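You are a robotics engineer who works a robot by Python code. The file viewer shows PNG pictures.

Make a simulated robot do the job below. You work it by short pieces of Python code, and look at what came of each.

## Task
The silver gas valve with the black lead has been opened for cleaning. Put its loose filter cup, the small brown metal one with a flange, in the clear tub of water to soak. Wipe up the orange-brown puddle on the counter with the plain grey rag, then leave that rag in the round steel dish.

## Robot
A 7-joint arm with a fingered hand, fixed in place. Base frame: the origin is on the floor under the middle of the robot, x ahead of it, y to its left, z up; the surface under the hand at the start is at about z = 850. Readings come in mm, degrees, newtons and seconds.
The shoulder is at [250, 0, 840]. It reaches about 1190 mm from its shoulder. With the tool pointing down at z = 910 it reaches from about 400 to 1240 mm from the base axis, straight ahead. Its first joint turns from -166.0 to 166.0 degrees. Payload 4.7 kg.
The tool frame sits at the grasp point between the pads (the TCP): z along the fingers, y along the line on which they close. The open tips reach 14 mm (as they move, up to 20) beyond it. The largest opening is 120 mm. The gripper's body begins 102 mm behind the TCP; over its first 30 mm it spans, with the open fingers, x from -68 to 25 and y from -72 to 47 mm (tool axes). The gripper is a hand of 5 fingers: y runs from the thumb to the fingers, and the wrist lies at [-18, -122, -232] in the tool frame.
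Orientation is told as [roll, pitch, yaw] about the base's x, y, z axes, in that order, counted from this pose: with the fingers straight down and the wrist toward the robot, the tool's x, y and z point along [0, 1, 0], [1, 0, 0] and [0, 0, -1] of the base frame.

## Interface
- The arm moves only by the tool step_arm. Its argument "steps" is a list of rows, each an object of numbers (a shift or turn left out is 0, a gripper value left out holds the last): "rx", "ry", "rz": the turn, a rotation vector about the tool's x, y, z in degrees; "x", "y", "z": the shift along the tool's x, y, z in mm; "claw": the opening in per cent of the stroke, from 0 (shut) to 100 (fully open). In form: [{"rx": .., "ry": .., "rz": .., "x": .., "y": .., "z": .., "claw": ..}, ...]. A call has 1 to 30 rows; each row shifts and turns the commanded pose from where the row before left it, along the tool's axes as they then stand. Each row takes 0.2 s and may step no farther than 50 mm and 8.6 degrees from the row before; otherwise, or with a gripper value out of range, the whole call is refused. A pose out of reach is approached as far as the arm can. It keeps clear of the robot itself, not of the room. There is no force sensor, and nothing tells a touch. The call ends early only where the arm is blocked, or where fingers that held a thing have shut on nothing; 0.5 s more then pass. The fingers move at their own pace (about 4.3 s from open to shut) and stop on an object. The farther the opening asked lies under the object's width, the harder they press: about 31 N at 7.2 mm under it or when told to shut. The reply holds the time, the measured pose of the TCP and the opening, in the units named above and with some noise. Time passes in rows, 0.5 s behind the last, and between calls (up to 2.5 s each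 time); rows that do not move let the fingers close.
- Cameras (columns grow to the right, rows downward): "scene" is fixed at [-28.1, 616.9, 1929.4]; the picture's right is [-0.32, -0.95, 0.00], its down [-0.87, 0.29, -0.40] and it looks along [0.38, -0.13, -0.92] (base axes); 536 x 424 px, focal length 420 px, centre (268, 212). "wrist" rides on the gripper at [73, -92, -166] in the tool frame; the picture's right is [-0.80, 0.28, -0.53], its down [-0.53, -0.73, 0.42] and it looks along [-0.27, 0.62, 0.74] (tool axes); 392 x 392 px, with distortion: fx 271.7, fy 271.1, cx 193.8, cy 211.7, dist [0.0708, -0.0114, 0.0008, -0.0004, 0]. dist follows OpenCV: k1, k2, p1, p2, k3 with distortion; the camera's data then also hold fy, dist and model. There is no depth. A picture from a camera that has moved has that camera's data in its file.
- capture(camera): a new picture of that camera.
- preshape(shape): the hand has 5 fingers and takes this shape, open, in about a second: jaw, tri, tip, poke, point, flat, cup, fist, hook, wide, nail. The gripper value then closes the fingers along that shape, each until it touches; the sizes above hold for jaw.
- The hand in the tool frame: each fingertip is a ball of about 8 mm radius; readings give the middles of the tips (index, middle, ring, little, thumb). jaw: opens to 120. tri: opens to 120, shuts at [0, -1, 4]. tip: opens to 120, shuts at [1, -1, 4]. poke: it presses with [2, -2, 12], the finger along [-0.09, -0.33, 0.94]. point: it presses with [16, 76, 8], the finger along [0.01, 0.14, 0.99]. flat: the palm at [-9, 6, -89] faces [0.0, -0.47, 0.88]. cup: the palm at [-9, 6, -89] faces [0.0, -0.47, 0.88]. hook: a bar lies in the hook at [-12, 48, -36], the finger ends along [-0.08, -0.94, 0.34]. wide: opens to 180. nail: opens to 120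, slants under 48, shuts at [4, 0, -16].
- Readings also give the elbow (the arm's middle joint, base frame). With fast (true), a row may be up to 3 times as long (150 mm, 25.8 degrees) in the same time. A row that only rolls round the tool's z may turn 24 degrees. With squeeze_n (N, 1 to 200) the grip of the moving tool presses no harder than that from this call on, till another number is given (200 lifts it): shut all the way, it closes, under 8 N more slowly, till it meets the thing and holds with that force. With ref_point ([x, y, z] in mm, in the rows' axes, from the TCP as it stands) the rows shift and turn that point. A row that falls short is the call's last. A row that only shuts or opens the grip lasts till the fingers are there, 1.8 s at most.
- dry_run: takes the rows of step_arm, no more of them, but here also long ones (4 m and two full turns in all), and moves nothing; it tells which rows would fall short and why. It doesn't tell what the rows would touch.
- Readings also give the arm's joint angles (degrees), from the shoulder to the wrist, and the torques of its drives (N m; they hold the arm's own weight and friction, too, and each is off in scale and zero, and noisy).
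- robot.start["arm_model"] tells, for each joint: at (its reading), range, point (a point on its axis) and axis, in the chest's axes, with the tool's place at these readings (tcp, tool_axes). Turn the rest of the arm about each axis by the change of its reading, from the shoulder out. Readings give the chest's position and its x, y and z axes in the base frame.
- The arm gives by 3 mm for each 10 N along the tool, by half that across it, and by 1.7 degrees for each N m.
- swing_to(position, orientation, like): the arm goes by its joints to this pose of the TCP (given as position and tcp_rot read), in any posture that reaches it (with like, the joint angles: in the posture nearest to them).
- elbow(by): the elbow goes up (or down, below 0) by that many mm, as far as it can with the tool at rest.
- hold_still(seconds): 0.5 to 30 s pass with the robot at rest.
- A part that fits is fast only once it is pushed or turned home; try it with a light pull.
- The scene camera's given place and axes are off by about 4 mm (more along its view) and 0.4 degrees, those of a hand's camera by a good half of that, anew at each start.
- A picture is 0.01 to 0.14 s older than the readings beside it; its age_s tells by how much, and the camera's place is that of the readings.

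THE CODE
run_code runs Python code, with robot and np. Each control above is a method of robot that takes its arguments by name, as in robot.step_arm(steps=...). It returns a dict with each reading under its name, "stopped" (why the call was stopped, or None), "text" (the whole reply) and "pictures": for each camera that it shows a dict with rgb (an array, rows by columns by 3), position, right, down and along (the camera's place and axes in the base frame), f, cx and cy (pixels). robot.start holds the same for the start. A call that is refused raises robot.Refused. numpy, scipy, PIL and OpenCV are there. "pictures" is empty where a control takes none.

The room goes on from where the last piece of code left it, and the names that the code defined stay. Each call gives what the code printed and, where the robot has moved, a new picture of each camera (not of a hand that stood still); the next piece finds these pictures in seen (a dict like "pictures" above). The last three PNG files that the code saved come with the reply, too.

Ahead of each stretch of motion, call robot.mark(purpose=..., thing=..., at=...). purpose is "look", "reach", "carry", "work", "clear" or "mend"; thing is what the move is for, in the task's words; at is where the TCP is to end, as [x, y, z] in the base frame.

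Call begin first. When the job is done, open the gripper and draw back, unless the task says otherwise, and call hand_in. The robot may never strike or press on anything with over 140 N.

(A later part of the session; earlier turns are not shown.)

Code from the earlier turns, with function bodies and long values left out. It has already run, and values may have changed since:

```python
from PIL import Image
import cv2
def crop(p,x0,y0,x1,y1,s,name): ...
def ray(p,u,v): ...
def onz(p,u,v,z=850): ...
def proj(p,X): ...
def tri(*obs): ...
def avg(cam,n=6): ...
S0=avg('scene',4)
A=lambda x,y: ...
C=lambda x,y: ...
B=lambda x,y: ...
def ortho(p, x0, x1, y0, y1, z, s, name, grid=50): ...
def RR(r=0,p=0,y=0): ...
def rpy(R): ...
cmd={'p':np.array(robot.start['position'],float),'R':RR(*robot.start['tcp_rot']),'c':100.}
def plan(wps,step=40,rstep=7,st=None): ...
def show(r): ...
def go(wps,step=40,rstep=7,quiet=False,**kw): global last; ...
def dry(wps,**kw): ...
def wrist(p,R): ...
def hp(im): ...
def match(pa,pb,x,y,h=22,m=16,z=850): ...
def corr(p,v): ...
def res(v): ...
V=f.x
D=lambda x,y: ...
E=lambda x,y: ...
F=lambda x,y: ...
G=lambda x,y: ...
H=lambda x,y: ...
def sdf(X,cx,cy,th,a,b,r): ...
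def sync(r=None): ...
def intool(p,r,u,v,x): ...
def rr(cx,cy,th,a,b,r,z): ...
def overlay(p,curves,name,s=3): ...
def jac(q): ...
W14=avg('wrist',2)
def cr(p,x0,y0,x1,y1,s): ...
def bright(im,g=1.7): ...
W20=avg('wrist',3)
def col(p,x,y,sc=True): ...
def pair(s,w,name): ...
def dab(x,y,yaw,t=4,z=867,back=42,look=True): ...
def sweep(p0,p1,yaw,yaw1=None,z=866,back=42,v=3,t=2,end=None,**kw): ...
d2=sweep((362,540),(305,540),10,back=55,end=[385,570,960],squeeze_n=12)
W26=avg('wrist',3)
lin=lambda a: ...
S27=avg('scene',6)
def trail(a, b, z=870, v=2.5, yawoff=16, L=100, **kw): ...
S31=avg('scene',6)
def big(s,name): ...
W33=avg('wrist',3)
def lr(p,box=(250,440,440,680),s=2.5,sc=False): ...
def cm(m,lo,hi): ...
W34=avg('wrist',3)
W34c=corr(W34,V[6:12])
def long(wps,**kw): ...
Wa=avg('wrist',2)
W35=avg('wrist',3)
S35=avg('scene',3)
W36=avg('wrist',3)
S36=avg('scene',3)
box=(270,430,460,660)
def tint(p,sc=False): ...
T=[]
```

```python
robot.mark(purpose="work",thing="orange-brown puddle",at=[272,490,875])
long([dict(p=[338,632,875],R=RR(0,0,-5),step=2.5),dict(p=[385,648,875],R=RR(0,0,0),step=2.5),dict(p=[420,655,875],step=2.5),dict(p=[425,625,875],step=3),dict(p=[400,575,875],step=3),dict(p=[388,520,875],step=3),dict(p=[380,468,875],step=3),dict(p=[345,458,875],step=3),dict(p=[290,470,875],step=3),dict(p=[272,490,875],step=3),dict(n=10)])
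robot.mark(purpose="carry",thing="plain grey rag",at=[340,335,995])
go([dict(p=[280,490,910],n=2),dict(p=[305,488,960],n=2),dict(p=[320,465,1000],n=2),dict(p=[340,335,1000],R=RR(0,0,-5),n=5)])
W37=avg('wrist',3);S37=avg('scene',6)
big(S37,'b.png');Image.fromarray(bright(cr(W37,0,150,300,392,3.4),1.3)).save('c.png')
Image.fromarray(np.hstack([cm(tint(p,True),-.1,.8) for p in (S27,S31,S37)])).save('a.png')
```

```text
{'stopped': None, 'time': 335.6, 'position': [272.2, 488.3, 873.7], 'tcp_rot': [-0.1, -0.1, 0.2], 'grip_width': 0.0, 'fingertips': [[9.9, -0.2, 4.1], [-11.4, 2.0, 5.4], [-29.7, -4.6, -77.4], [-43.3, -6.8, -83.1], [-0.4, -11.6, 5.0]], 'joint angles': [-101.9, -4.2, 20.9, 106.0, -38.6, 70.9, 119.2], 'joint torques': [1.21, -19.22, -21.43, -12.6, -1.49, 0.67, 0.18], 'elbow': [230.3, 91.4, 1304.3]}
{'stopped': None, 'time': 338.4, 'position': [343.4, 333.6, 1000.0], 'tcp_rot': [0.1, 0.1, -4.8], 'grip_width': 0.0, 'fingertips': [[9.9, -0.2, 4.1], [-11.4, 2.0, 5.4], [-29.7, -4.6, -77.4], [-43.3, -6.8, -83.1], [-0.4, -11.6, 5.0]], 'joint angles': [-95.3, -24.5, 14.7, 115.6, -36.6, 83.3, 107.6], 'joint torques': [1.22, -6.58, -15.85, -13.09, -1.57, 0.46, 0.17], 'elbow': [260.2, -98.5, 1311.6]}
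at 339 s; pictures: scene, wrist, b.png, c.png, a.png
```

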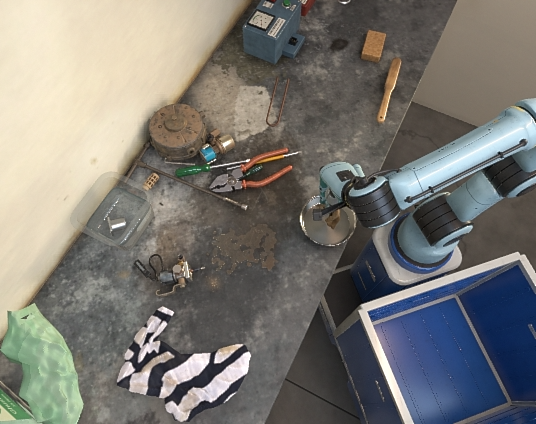

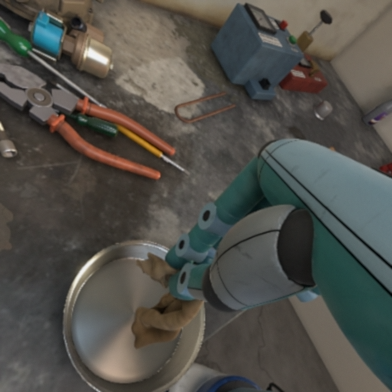

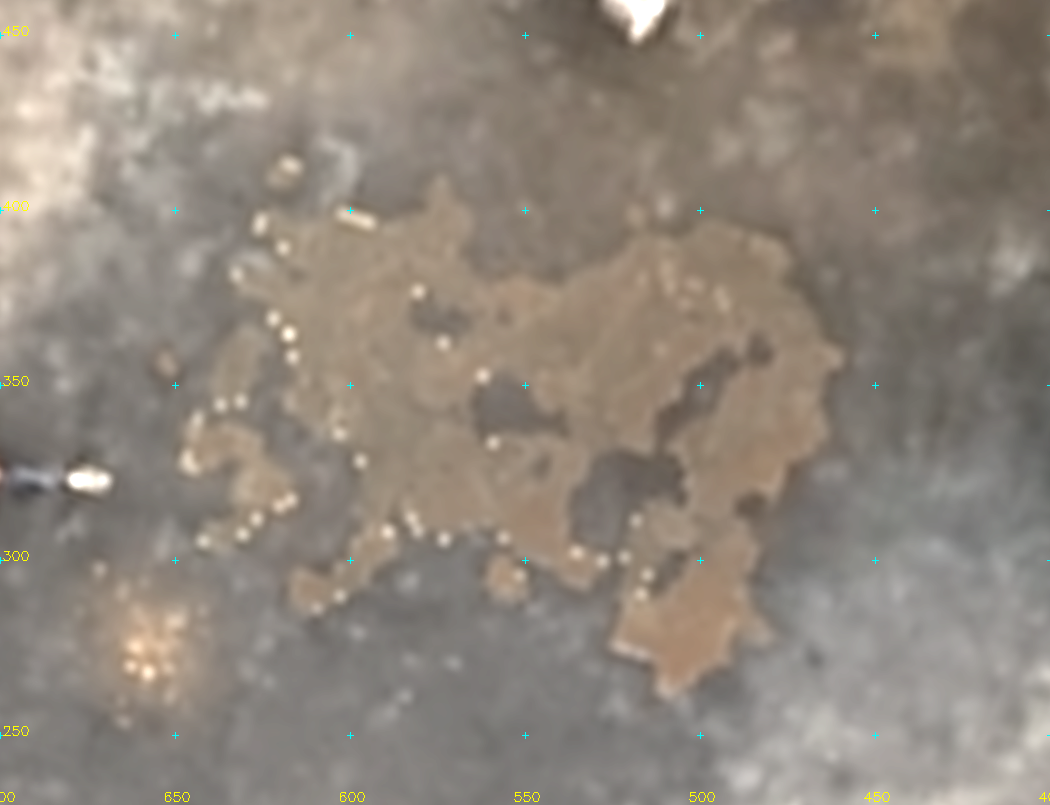

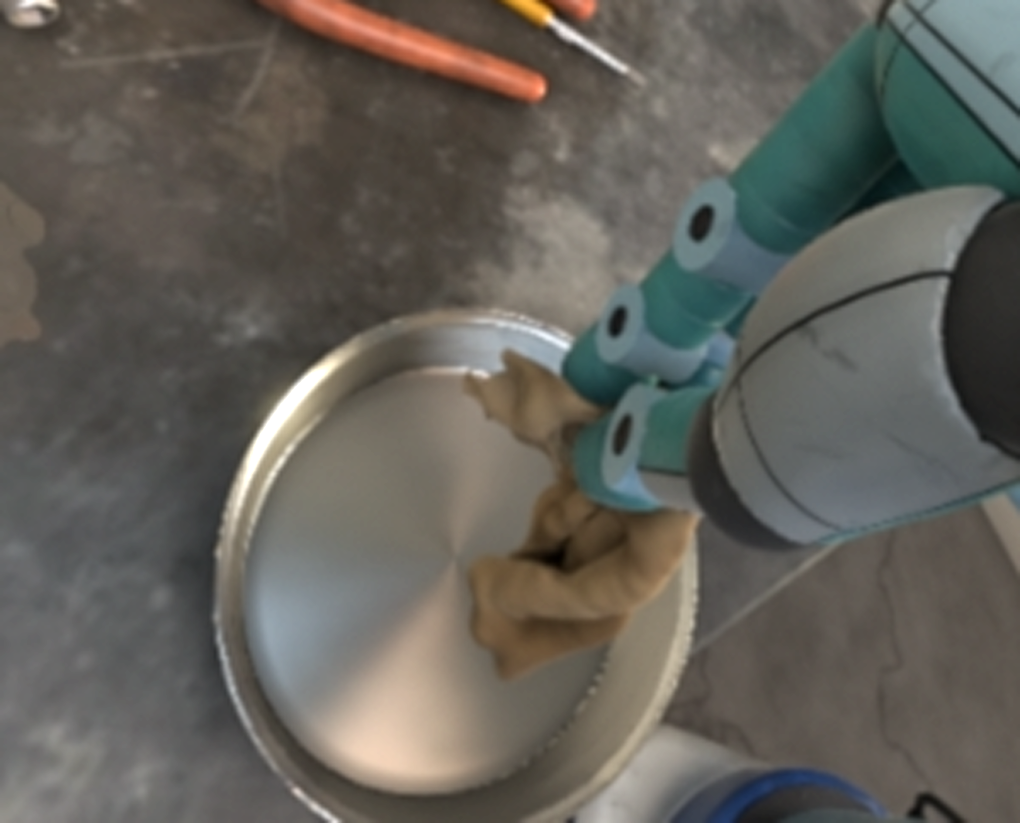

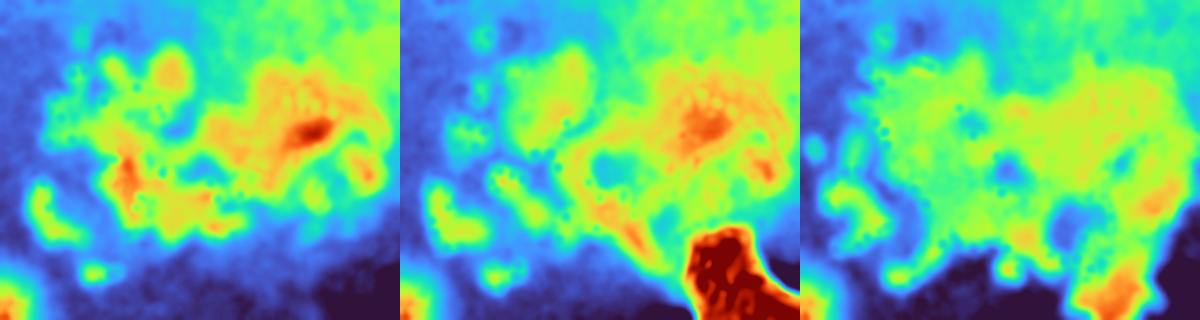

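```python
bx=(255,445,425,662)
def L(p): return cv2.GaussianBlur(lin(ortho(corr(p,V[:6]),*bx,849,1,None,0).astype(float)),(0,0),1.5)
B0=L(S0);pud=cv2.dilate((np.log(B0[...,0]/B0[...,2])>.95).astype(np.uint8),np.ones((11,11)))>0
Lc=B0[445-343-5:445-343+5,662-552-5:662-552+5].reshape(-1,3).mean(0)
ii,jj=np.mgrid[:B0.shape[0],:B0.shape[1]]
Bf=B0.copy()
for c in range(3): Bf[...,c]=cv2.inpaint((B0[...,c]*1500).clip(0,255).astype(np.uint8),pud.astype(np.uint8),8,cv2.INPAINT_TELEA)/1500
Bf[~pud]=B0[~pud]
out=[]
for p in (S0,S27,S37):
    X=L(p);d=np.log(X[...,0]/X[...,2])-np.log(Bf[...,0]/Bf[...,2])
    ring=(ii<18)|(ii>183)|(jj<5)|(jj>215)
    Am=np.stack([np.ones(d.shape),ii,jj,ii*jj],-1);co=np.linalg.lstsq(Am[ring],d[ring],rcond=None)[0];d-=Am@co
    r=np.exp(d)*Bf[...,0]/Bf[...,2]
    a=(r*Bf[...,2]-Bf[...,0])/((Lc[0]-Bf[...,0])-r*(Lc[2]-Bf[...,2]))
    print('sum a',a.sum().round(),'area>.04',(a>.04).sum(),'pct',np.percentile(a[a>.04],[20,50,80,98]).round(3),'excess',np.clip(a-.07,0,1).sum().round())
    out.append(cv2.resize(cm(a,-.02,.25),None,fx=2,fy=2))
Image.fromarray(np.hstack(out)).save('a.png')
```

```text
sum a 4494.0 area>.04 6898 pct [0.271 0.784 0.938 1.004] excess 4006.0
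sum a 1375.0 area>.04 12200 pct [0.062 0.097 0.132 0.194] excess 421.0
sum a 1793.0 area>.04 17372 pct [0.068 0.094 0.121 0.24 ] excess 568.0
at 339 s; pictures: a.png
```

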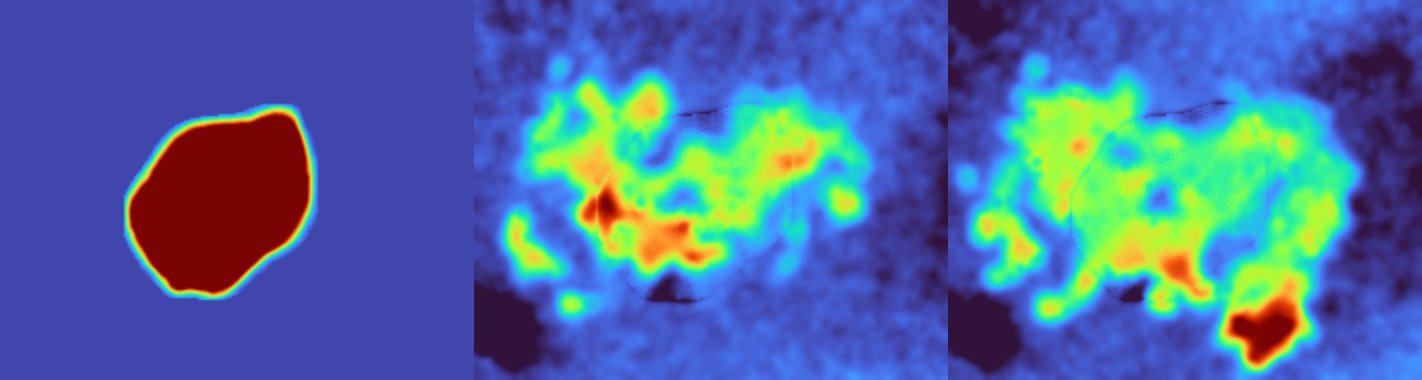

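```python
def blot(x,y,z=870,r=10,t=15,yaw=0):
    robot.mark(purpose="work",thing="orange-brown puddle",at=[x,y,z])
    go([dict(p=[x+5,y+30,985],R=RR(0,0,yaw)),dict(p=[x+5,y+30,945],n=2),dict(p=[x+2,y+10,905],n=3),dict(p=[x+r,y,882],n=2),dict(p=[x+r,y,z],n=2)])
    long([dict(p=[x+r*np.cos(a),y+r*np.sin(a),z],n=1) for a in np.linspace(0,2*np.pi,27)[1:]])
    robot.hold_still(seconds=t)
    return avg('scene',2),avg('wrist',2)
sync()
b1=blot(283,505)
go([dict(p=[293,508,910],n=2),dict(p=[295,520,960],n=2),dict(p=[315,580,990],n=2)])
W38=avg('wrist',3);S38=avg('scene',3)
def pair(s,w,name): Image.fromarray(bright(np.hstack([ortho(p,220,440,430,680,848,2.5,None) for p in (corr(s,V[:6]),corr(w,V[6:12]))]))).save(name)
pair(*b1,'a.png');pair(S38,W38,'b.png')
```

```text
{'stopped': None, 'time': 342.1, 'position': [290.9, 503.6, 868.5], 'tcp_rot': [-0.4, -0.3, 0.1], 'grip_width': 0.0, 'fingertips': [[9.9, -0.2, 4.1], [-11.4, 2.0, 5.4], [-29.7, -4.6, -77.4], [-43.3, -6.8, -83.1], [-0.4, -11.6, 5.0]], 'joint angles': [-99.5, -1.4, 19.4, 105.3, -39.5, 69.6, 118.0], 'joint torques': [2.05, -19.68, -21.0, -11.55, -1.39, 0.67, 0.12], 'elbow': [233.7, 108.1, 1301.8]}
{'stopped': None, 'time': 347.6, 'position': [289.8, 503.4, 868.0], 'tcp_rot': [-0.4, -0.3, 0.0], 'grip_width': 0.0, 'fingertips': [[9.9, -0.2, 4.1], [-11.4, 2.0, 5.4], [-29.7, -4.6, -77.4], [-43.3, -6.8, -83.1], [-0.4, -11.6, 5.0]], 'joint angles': [-99.7, -1.5, 19.6, 105.2, -39.4, 69.7, 118.1], 'joint torques': [1.87, -19.93, -21.15, -11.9, -1.57, 0.64, 0.15], 'elbow': [233.7, 108.1, 1301.8]}
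{'stopped': None, 'time': 364.4, 'position': [313.3, 581.1, 986.6], 'tcp_rot': [-0.2, -0.3, -0.1], 'grip_width': 0.0, 'fingertips': [[9.9, -0.2, 4.1], [-11.4, 2.0, 5.4], [-29.7, -4.6, -77.4], [-43.3, -6.8, -83.1], [-0.4, -11.6, 5.0]], 'joint angles': [-96.1, 5.9, 12.0, 88.7, -37.5, 80.7, 104.8], 'joint torques': [0.64, -25.02, -22.56, -13.17, -1.78, 0.31, 0.15], 'elbow': [238.3, 139.0, 1300.9]}
at 365 s; pictures: scene, wrist, a.png, b.png
```

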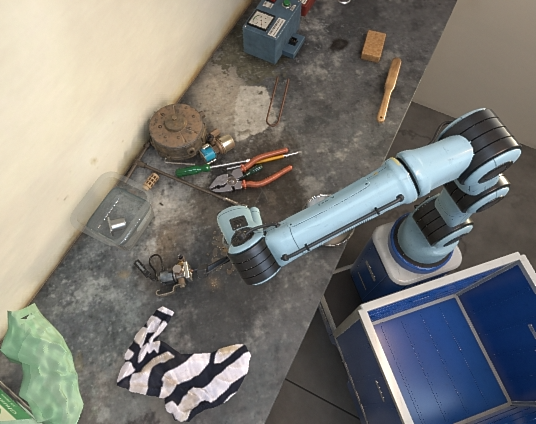

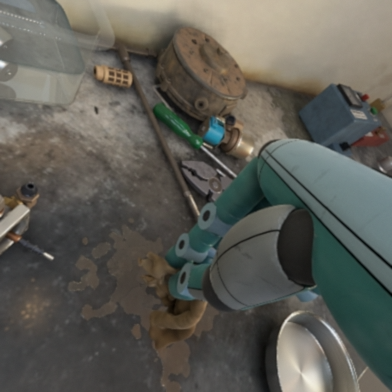

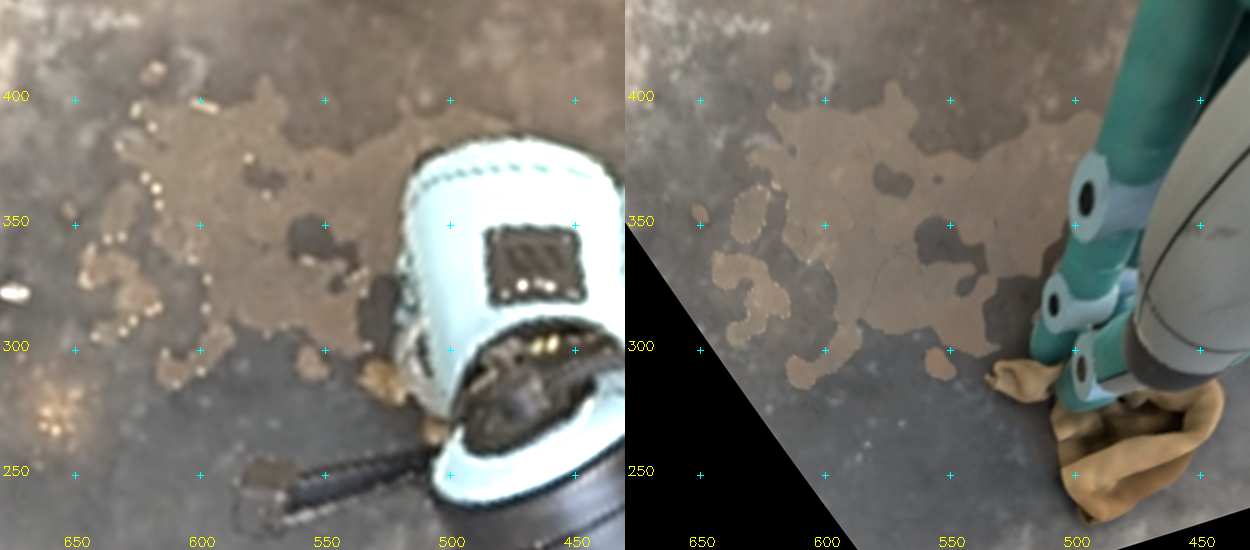

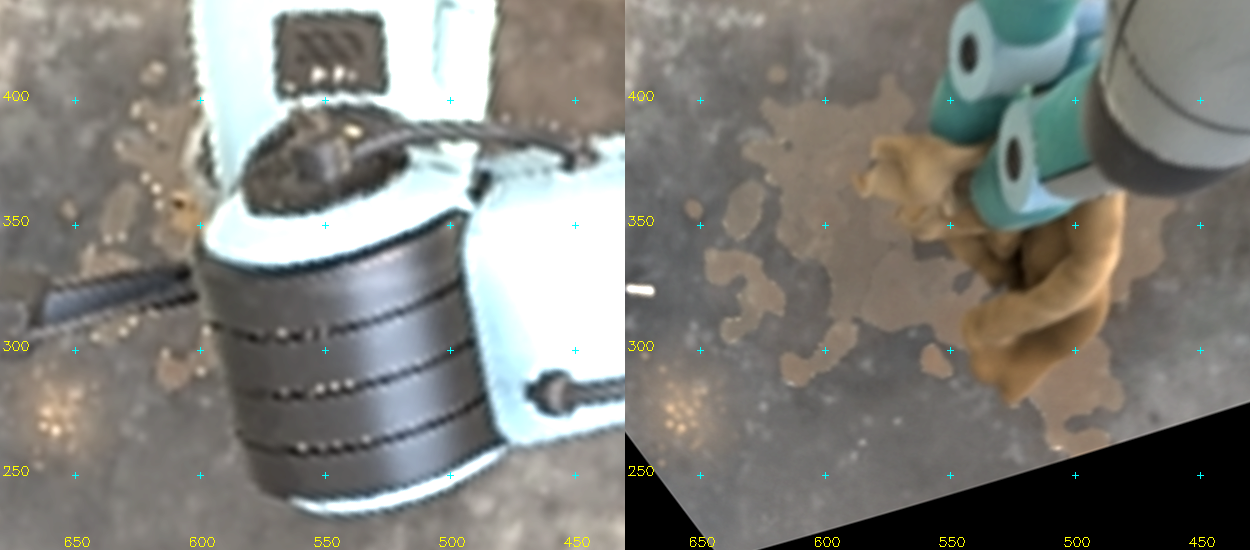

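```python
sync()
robot.mark(purpose="mend",thing="plain grey rag",at=[392,622,880])
go([dict(p=[392,622,960]),dict(p=[392,622,880],n=4),dict(c=35,n=1),dict(n=2),dict(p=[392,622,925],n=2),dict(p=[300,605,960],n=3)])
W39=avg('wrist',3);S39=avg('scene',3)
r=robot.preshape(shape='flat');show(r);cmd['c']=100;FT=np.array(r['fingertips'])
for pt in (0,-12,-16):
    print(pt,(FT@RR(0,pt,0).T).round(),RR(0,pt,0)@[73,-92,-166],RR(0,pt,0)@[-18,-122,-232])
W40=avg('wrist',2)
pair(S39,W39,'a.png');Image.fromarray(bright(cr(W40,0,0,392,392,2.6),1.3)).save('c.png')
```

```text
{'stopped': None, 'time': 368.9, 'position': [298.9, 603.4, 962.2], 'tcp_rot': [0.1, -0.5, -0.1], 'grip_width': 41.3, 'fingertips': [[9.4, 28.9, 4.2], [-10.4, 30.2, 5.6], [-30.0, -7.7, -66.1], [-43.2, -10.2, -72.5], [-0.4, -30.9, 3.9]], 'joint angles': [-97.3, 8.3, 13.8, 86.4, -37.8, 79.8, 107.1], 'joint torques': [1.98, -26.21, -23.64, -13.78, -1.71, 0.57, 0.14], 'elbow': [232.8, 163.7, 1292.9]}
{'stopped': None, 'time': 369.8, 'position': [299.1, 603.6, 962.1], 'tcp_rot': [-0.1, -0.3, 0.0], 'grip_width': 114.3, 'fingertips': [[14.4, 111.4, -26.3], [-11.6, 118.0, -13.7], [-38.7, 110.5, -23.2], [-66.1, 78.7, -32.8], [54.0, 63.6, -55.7]], 'joint angles': [-97.2, 8.4, 13.8, 86.4, -37.7, 79.7, 106.9], 'joint torques': [1.08, -26.01, -23.84, -13.73, -1.99, 0.55, 0.1], 'elbow': [232.8, 163.7, 1292.9]}
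0 [[111.  14.  26.]
 [118. -12.  14.]
 [110. -39.  23.]
 [ 79. -66.  33.]
 [ 64.  54.  56.]] [-92.  73. 166.] [-122.  -18.  232.]
-12 [[103.  14.  49.]
 [113. -12.  38.]
 [103. -39.  46.]
 [ 70. -66.  48.]
 [ 51.  54.  68.]] [-124.50291994   73.          143.24462617] [-167.56951956  -18.          201.56501709]
-16 [[100.  14.  56.]
 [110. -12.  46.]
 [100. -39.  53.]
 [ 67. -66.  53.]
 [ 46.  54.  71.]] [-134.19187709   73.          134.21080479] [-181.22179345  -18.          189.38495605]
at 370 s; pictures: scene, wrist, a.png, c.png
```

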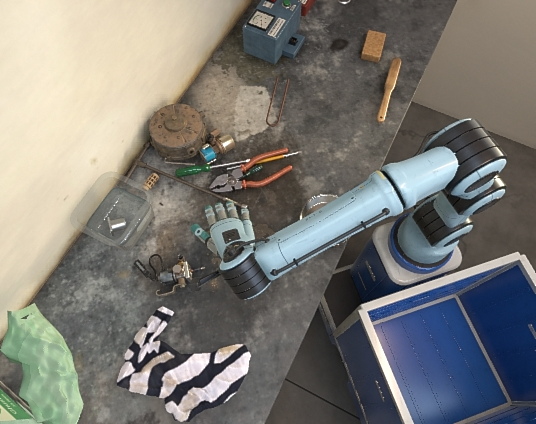

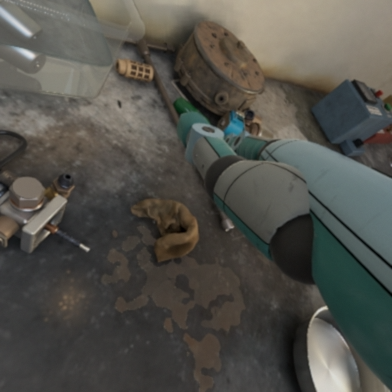

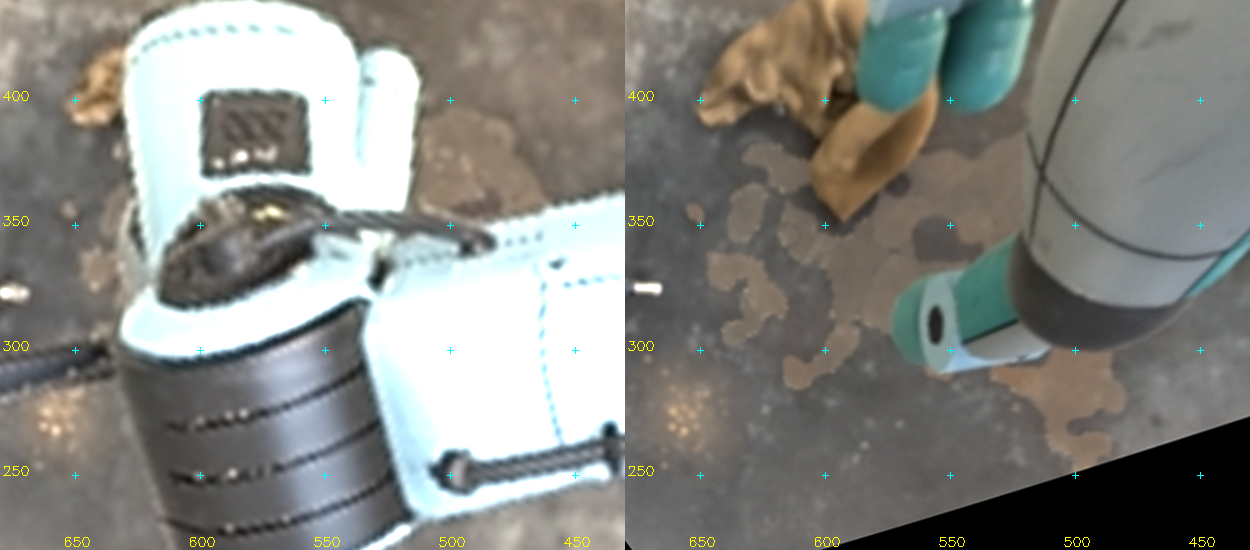

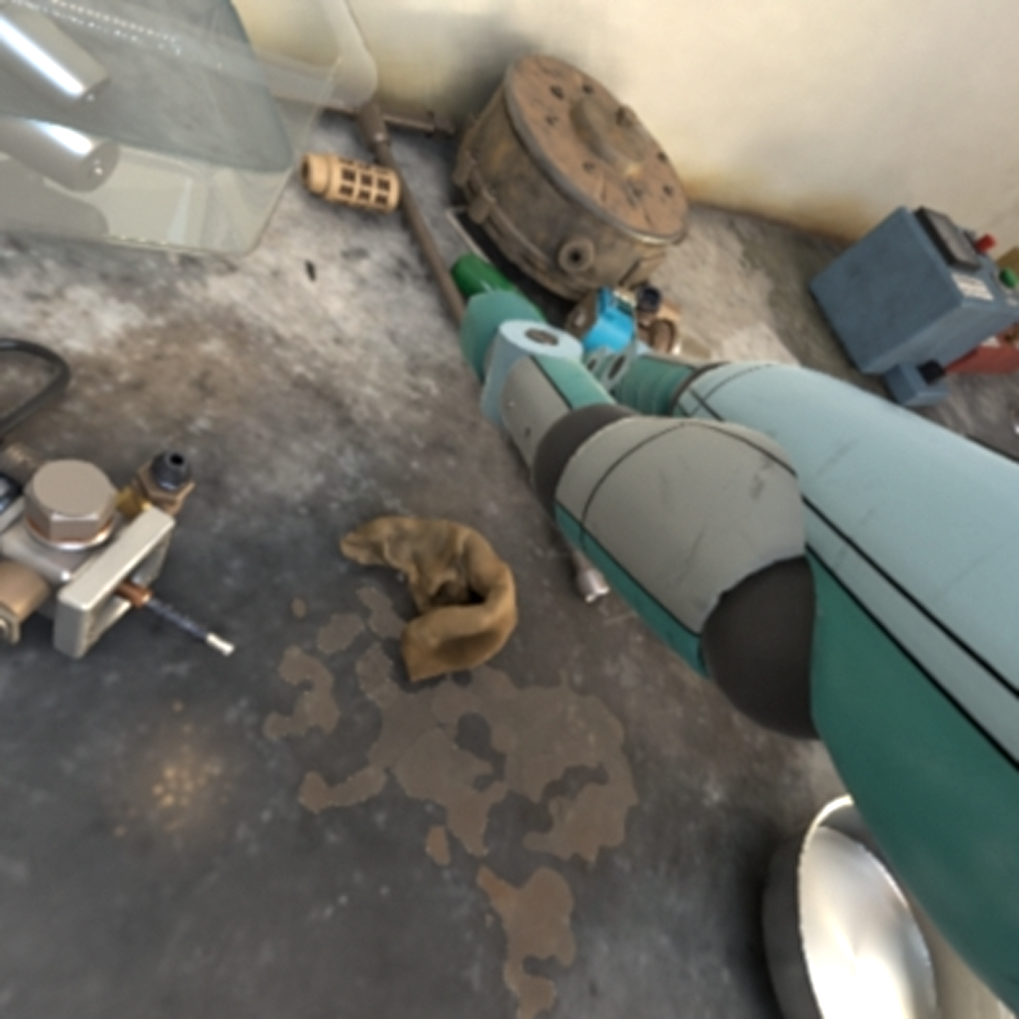

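```python
W40c=corr(W40,V[6:12]);Q=lambda x,y:(x/2.6-.5,y/2.6-.5)
for q,z in [((343,545),855),((410,520),855),((480,535),865),((515,595),868),((470,665),865),((410,678),858),((405,630),862),((450,590),860)]: print(q,onz(W40c,*Q(*q),z).round())
sync(r)
robot.mark(purpose="reach",thing="plain grey rag",at=[392,594,868])
r=robot.preshape(shape='jaw');cmd['c']=100
go([dict(p=[392,594,905],R=RR(5,0,0),c=20,n=15),dict(p=[392,594,878],n=3),dict(p=[392,594,868],n=2)])
W41=avg('wrist',2);Image.fromarray(bright(cr(W41,40,150,320,392,3.6))).save('c.png')
```

```text
(343, 545) [391. 649. 855.]
(410, 520) [424. 627. 855.]
(480, 535) [433. 593. 865.]
(515, 595) [410. 566. 868.]
(470, 665) [365. 574. 865.]
(410, 678) [348. 596. 858.]
(405, 630) [365. 608. 862.]
(450, 590) [398. 595. 860.]
{'stopped': None, 'time': 375.2, 'position': [391.9, 593.8, 866.7], 'tcp_rot': [4.6, 0.0, 0.0], 'grip_width': 23.4, 'fingertips': [[7.4, 20.2, 4.6], [-12.6, 20.6, 5.0], [-33.1, 21.4, 0.3], [-51.0, 23.6, -13.9], [0.0, -20.8, 2.4]], 'joint angles': [-87.9, 4.8, 21.0, 95.3, -43.3, 61.0, 111.9], 'joint torques': [1.07, -25.5, -23.75, -12.24, -1.58, 0.29, 0.15], 'elbow': [256.2, 164.3, 1282.6]}
at 375 s; pictures: scene, wrist, c.png
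```

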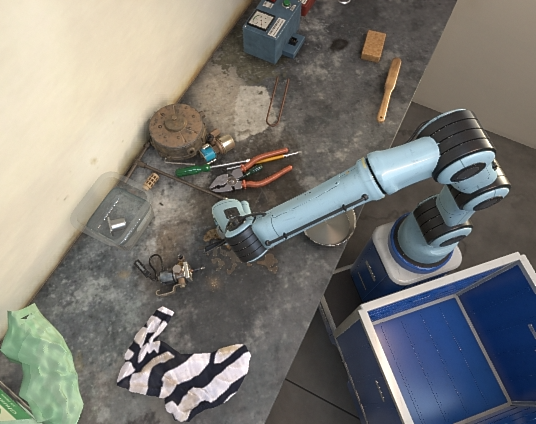

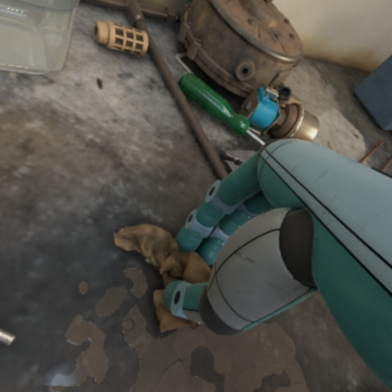

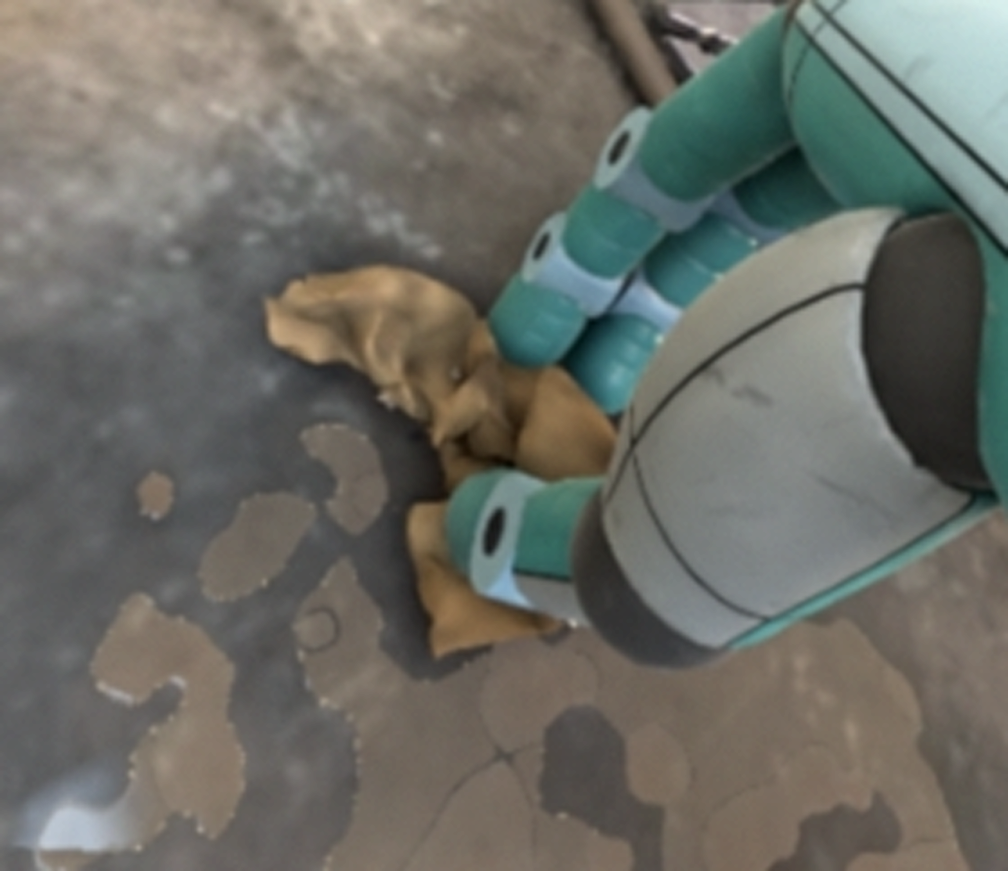

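```python
robot.mark(purpose="work",thing="orange-brown puddle",at=[365,505,862])
go([dict(p=[392,594,862],n=2),dict(n=2)])
long([dict(p=[355,592,862],step=4),dict(p=[350,560,862],step=4),dict(p=[365,505,862],step=4)])
robot.hold_still(seconds=3)
W42=avg('wrist',3);S42=avg('scene',3)
pair(S42,W42,'a.png');Image.fromarray(bright(cr(W42,0,130,300,392,3.6))).save('c.png')
```

```text
{'stopped': None, 'time': 376.2, 'position': [393.5, 593.5, 864.8], 'tcp_rot': [4.8, 0.3, 0.1], 'grip_width': 23.8, 'fingertips': [[7.4, 20.2, 4.6], [-12.5, 19.9, 3.4], [-33.1, 21.4, 0.3], [-51.0, 23.6, -13.9], [-0.7, -21.1, 3.5]], 'joint angles': [-87.8, 4.8, 21.1, 95.3, -43.1, 60.6, 111.9], 'joint torques': [1.26, -20.05, -19.43, -9.26, -0.82, -0.07, 0.07], 'elbow': [255.1, 166.3, 1283.6]}
{'stopped': None, 'time': 384.0, 'position': [363.9, 507.4, 865.7], 'tcp_rot': [5.0, 0.2, 0.0], 'grip_width': 22.9, 'fingertips': [[7.4, 20.2, 4.6], [-13.1, 21.3, 5.1], [-33.1, 21.4, 0.3], [-51.0, 23.6, -13.9], [-0.5, -21.0, 3.8]], 'joint angles': [-90.9, -6.4, 23.7, 106.7, -43.7, 60.2, 116.3], 'joint torques': [1.81, -14.91, -16.61, -7.35, -0.81, 1.18, -0.04], 'elbow': [248.8, 84.4, 1300.9]}
at 387 s; pictures: scene, wrist, a.png, c.png
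```

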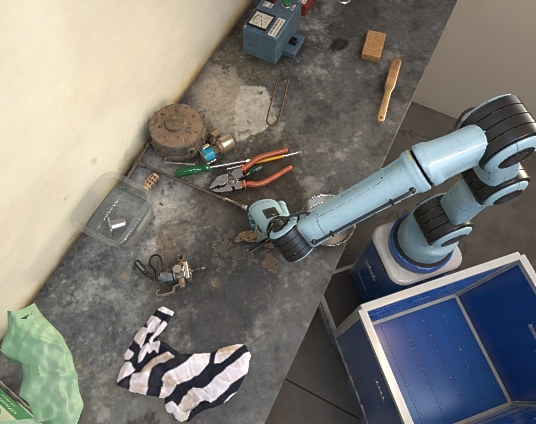

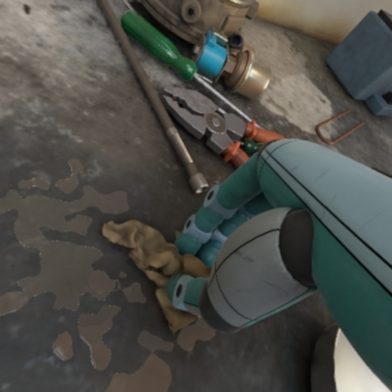

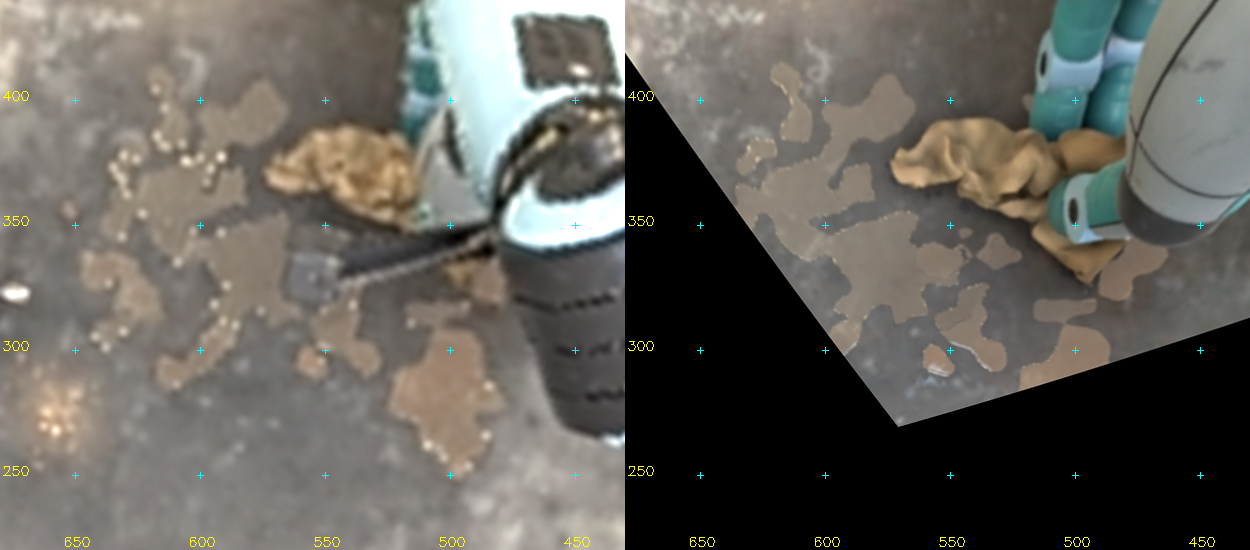

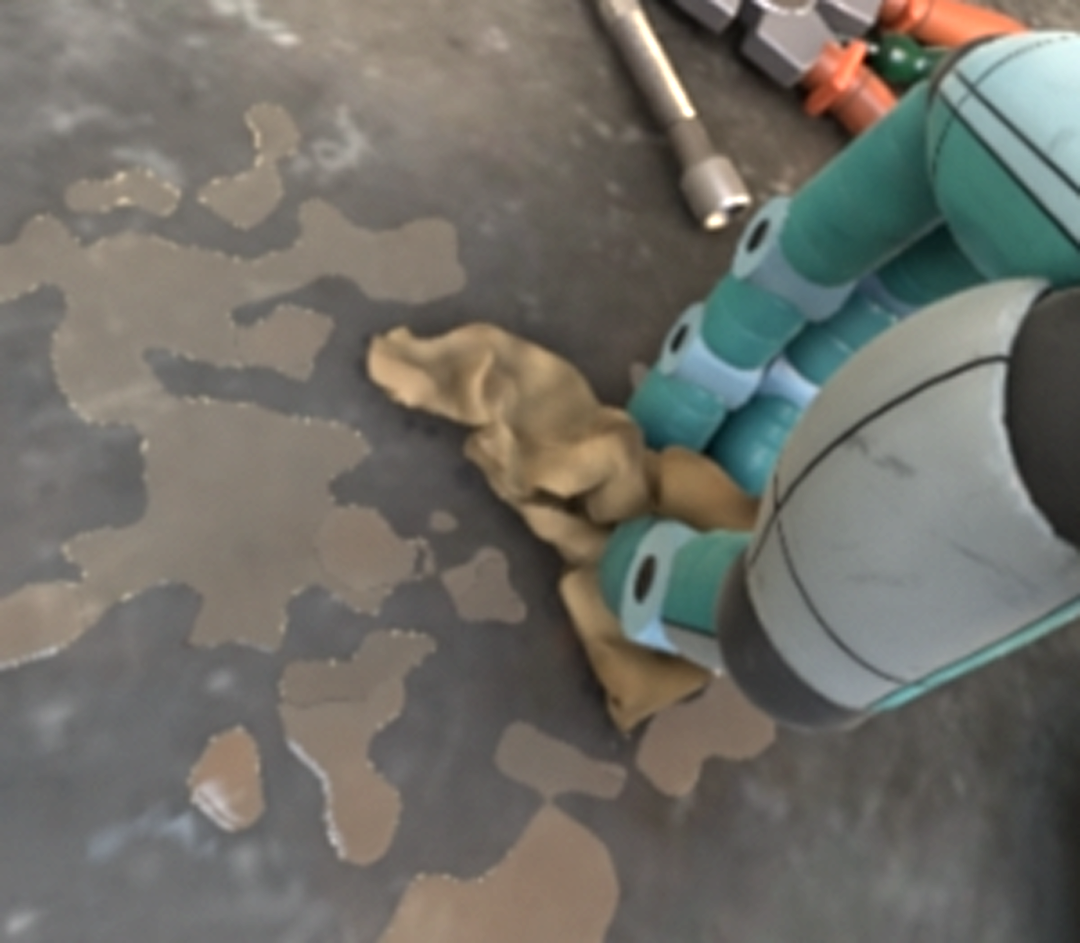

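```python
robot.mark(purpose="work",thing="orange-brown puddle",at=[298,600,862])
long([dict(p=[358,484,862],step=4),dict(p=[325,486,862],step=4),dict(p=[290,500,862],step=3),dict(p=[262,502,862],step=3),dict(p=[280,525,862],step=3),dict(p=[303,555,862],step=3),dict(p=[298,600,862],R=RR(5,0,-10),step=3)])
W43=avg('wrist',3);S43=avg('scene',3)
pair(S43,W43,'a.png');Image.fromarray(bright(cr(W43,30,130,330,392,3.6))).save('c.png')
```

```text
{'stopped': None, 'time': 403.6, 'position': [297.6, 599.1, 863.3], 'tcp_rot': [4.8, 0.3, -9.7], 'grip_width': 16.7, 'fingertips': [[6.7, 13.9, 5.0], [-13.1, 15.4, 4.0], [-33.5, 11.4, -0.1], [-52.0, 12.7, -13.8], [0.4, -17.5, 2.4]], 'joint angles': [-97.6, 9.6, 18.5, 92.1, -38.3, 72.5, 125.1], 'joint torques': [1.41, -23.24, -21.89, -11.41, -0.95, -0.27, 0.17], 'elbow': [224.2, 188.8, 1276.2]}
at 404 s; pictures: scene, wrist, a.png, c.png
```

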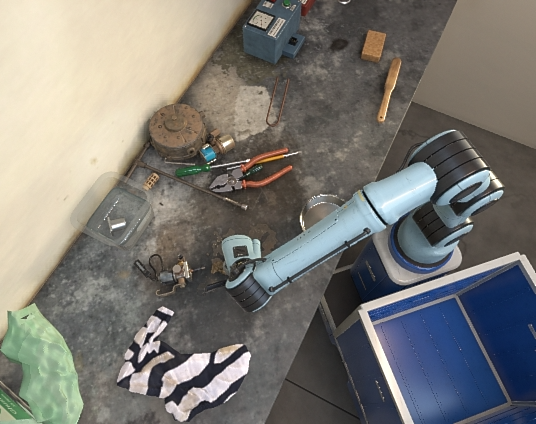

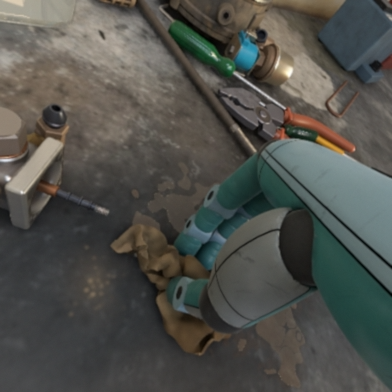

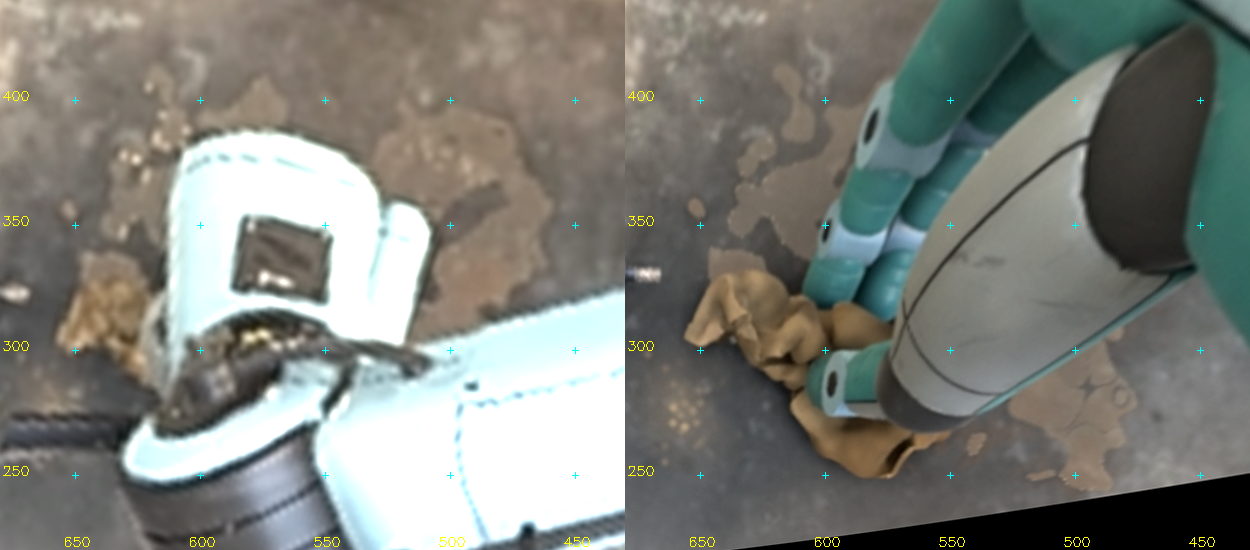

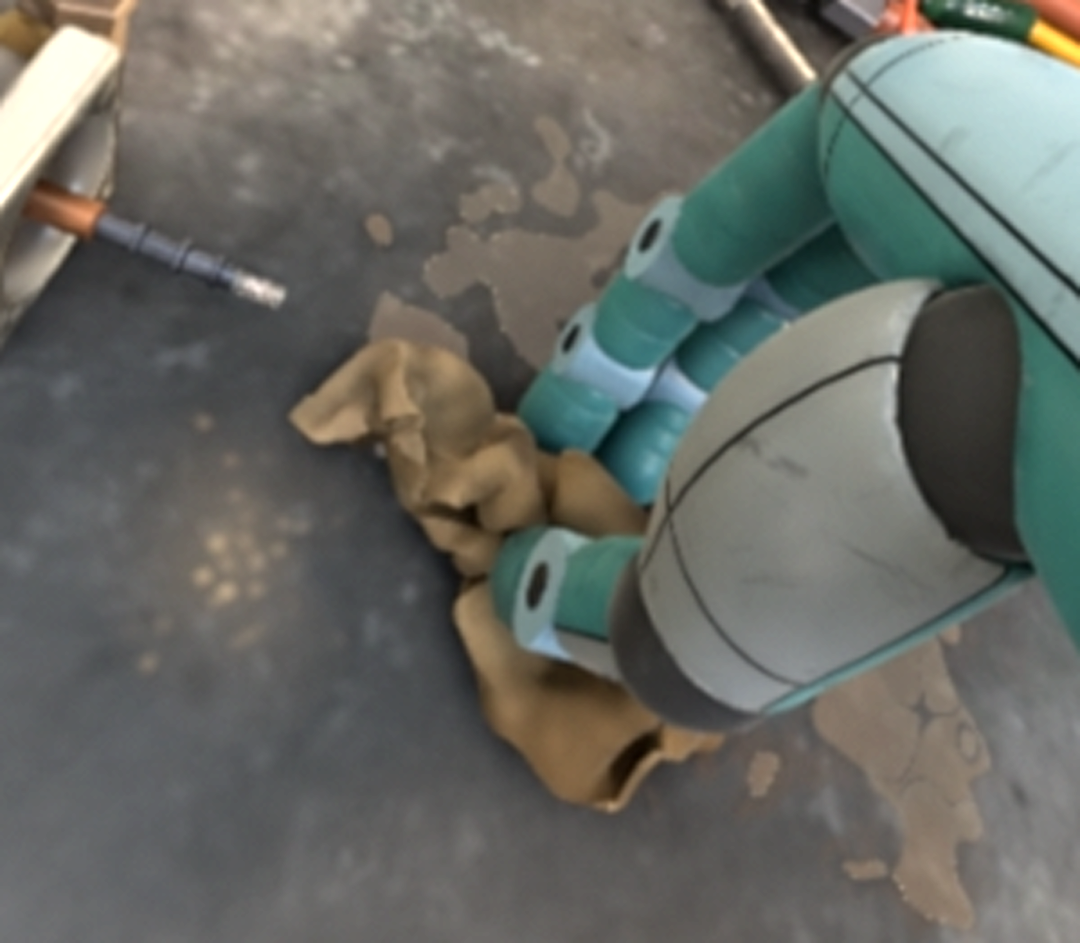

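```python
robot.mark(purpose="work",thing="orange-brown puddle",at=[335,492,862])
long([dict(p=[328,618,862],R=RR(5,0,-15),step=3),dict(p=[365,635,862],step=3),dict(p=[385,600,862],step=4),dict(p=[345,565,862],R=RR(5,0,-5),step=4),dict(p=[335,492,862],R=RR(3,0,0),step=4)])
robot.hold_still(seconds=6)
go([dict(c=0,n=1),dict(n=2)],squeeze_n=15)
Wa=avg('wrist',2)
robot.mark(purpose="carry",thing="plain grey rag",at=[345,325,975])
go([dict(p=[335,492,900],n=2),dict(p=[337,480,965],n=2),dict(p=[345,325,975],R=RR(0,0,-5),n=5)])
W44=avg('wrist',3);S44=avg('scene',6)
big(S44,'b.png');Image.fromarray(bright(np.hstack([cr(p,30,160,280,392,2.8) for p in (Wa,W44)]),1.3)).save('c.png')
def amap(p):
    X=L(p);d=np.log(X[...,0]/X[...,2])-np.log(Bf[...,0]/Bf[...,2])
    ring=(ii<18)|((ii>183)&((jj<130)|(jj>200)))|(jj<5)|(jj>215)
    Am=np.stack([np.ones(d.shape),ii,jj,ii*jj],-1);co=np.linalg.lstsq(Am[ring],d[ring],rcond=None)[0];d-=Am@co
    r=np.exp(d)*Bf[...,0]/Bf[...,2]
    a=(r*Bf[...,2]-Bf[...,0])/((Lc[0]-Bf[...,0])-r*(Lc[2]-Bf[...,2]))
    print('sum a',a.sum().round(),'area>.04',(a>.04).sum(),'pct',np.percentile(a[a>.04],[20,50,80,98]).round(3),'excess',np.clip(a-.07,0,1).sum().round())
    return cv2.resize(cm(a,-.02,.25),None,fx=2,fy=2)
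Image.fromarray(np.hstack([amap(p) for p in (S27,S37,S44)])).save('a.png')
```

```text
{'stopped': None, 'time': 418.8, 'position': [336.1, 492.6, 863.2], 'tcp_rot': [3.2, 0.3, -0.3], 'grip_width': 16.5, 'fingertips': [[6.7, 13.9, 5.0], [-13.2, 14.8, 3.7], [-33.4, 9.4, -0.1], [-52.0, 12.7, -13.8], [1.1, -17.0, 3.0]], 'joint angles': [-94.6, -6.1, 22.2, 108.2, -42.1, 63.5, 118.1], 'joint torques': [1.11, -15.98, -17.28, -8.71, -0.76, 0.87, -0.07], 'elbow': [241.7, 82.8, 1304.0]}
{'stopped': None, 'time': 426.2, 'position': [335.0, 491.6, 863.7], 'tcp_rot': [3.0, 0.1, -0.3], 'grip_width': 7.2, 'fingertips': [[6.4, 9.3, 3.8], [-12.3, 9.1, 3.3], [-32.2, 7.5, 0.1], [-50.4, 9.0, -13.8], [0.4, -6.8, 1.1]], 'joint angles': [-94.6, -6.1, 22.3, 108.3, -42.2, 63.6, 118.2], 'joint torques': [1.58, -15.91, -18.4, -9.85, -0.89, 0.37, 0.14], 'elbow': [241.7, 82.8, 1304.0]}
{'stopped': None, 'time': 428.8, 'position': [343.2, 323.1, 972.5], 'tcp_rot': [0.0, 0.0, -4.9], 'grip_width': 6.8, 'fingertips': [[6.4, 9.3, 3.8], [-12.7, 8.7, 3.0], [-33.9, 5.8, 0.2], [-50.9, 7.2, -14.2], [0.4, -6.8, 1.1]], 'joint angles': [-95.4, -25.8, 16.2, 118.8, -36.9, 80.8, 109.8], 'joint torques': [1.26, -5.7, -16.46, -13.67, -1.63, 0.59, 0.2], 'elbow': [261.1, -105.5, 1304.2]}
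sum a 1420.0 area>.04 12317 pct [0.061 0.098 0.132 0.195] excess 430.0
sum a 1856.0 area>.04 17532 pct [0.068 0.095 0.123 0.243] excess 591.0
sum a 1912.0 area>.04 19099 pct [0.062 0.091 0.134 0.185] excess 606.0
at 429 s; pictures: scene, wrist, b.png, c.png, a.png
```

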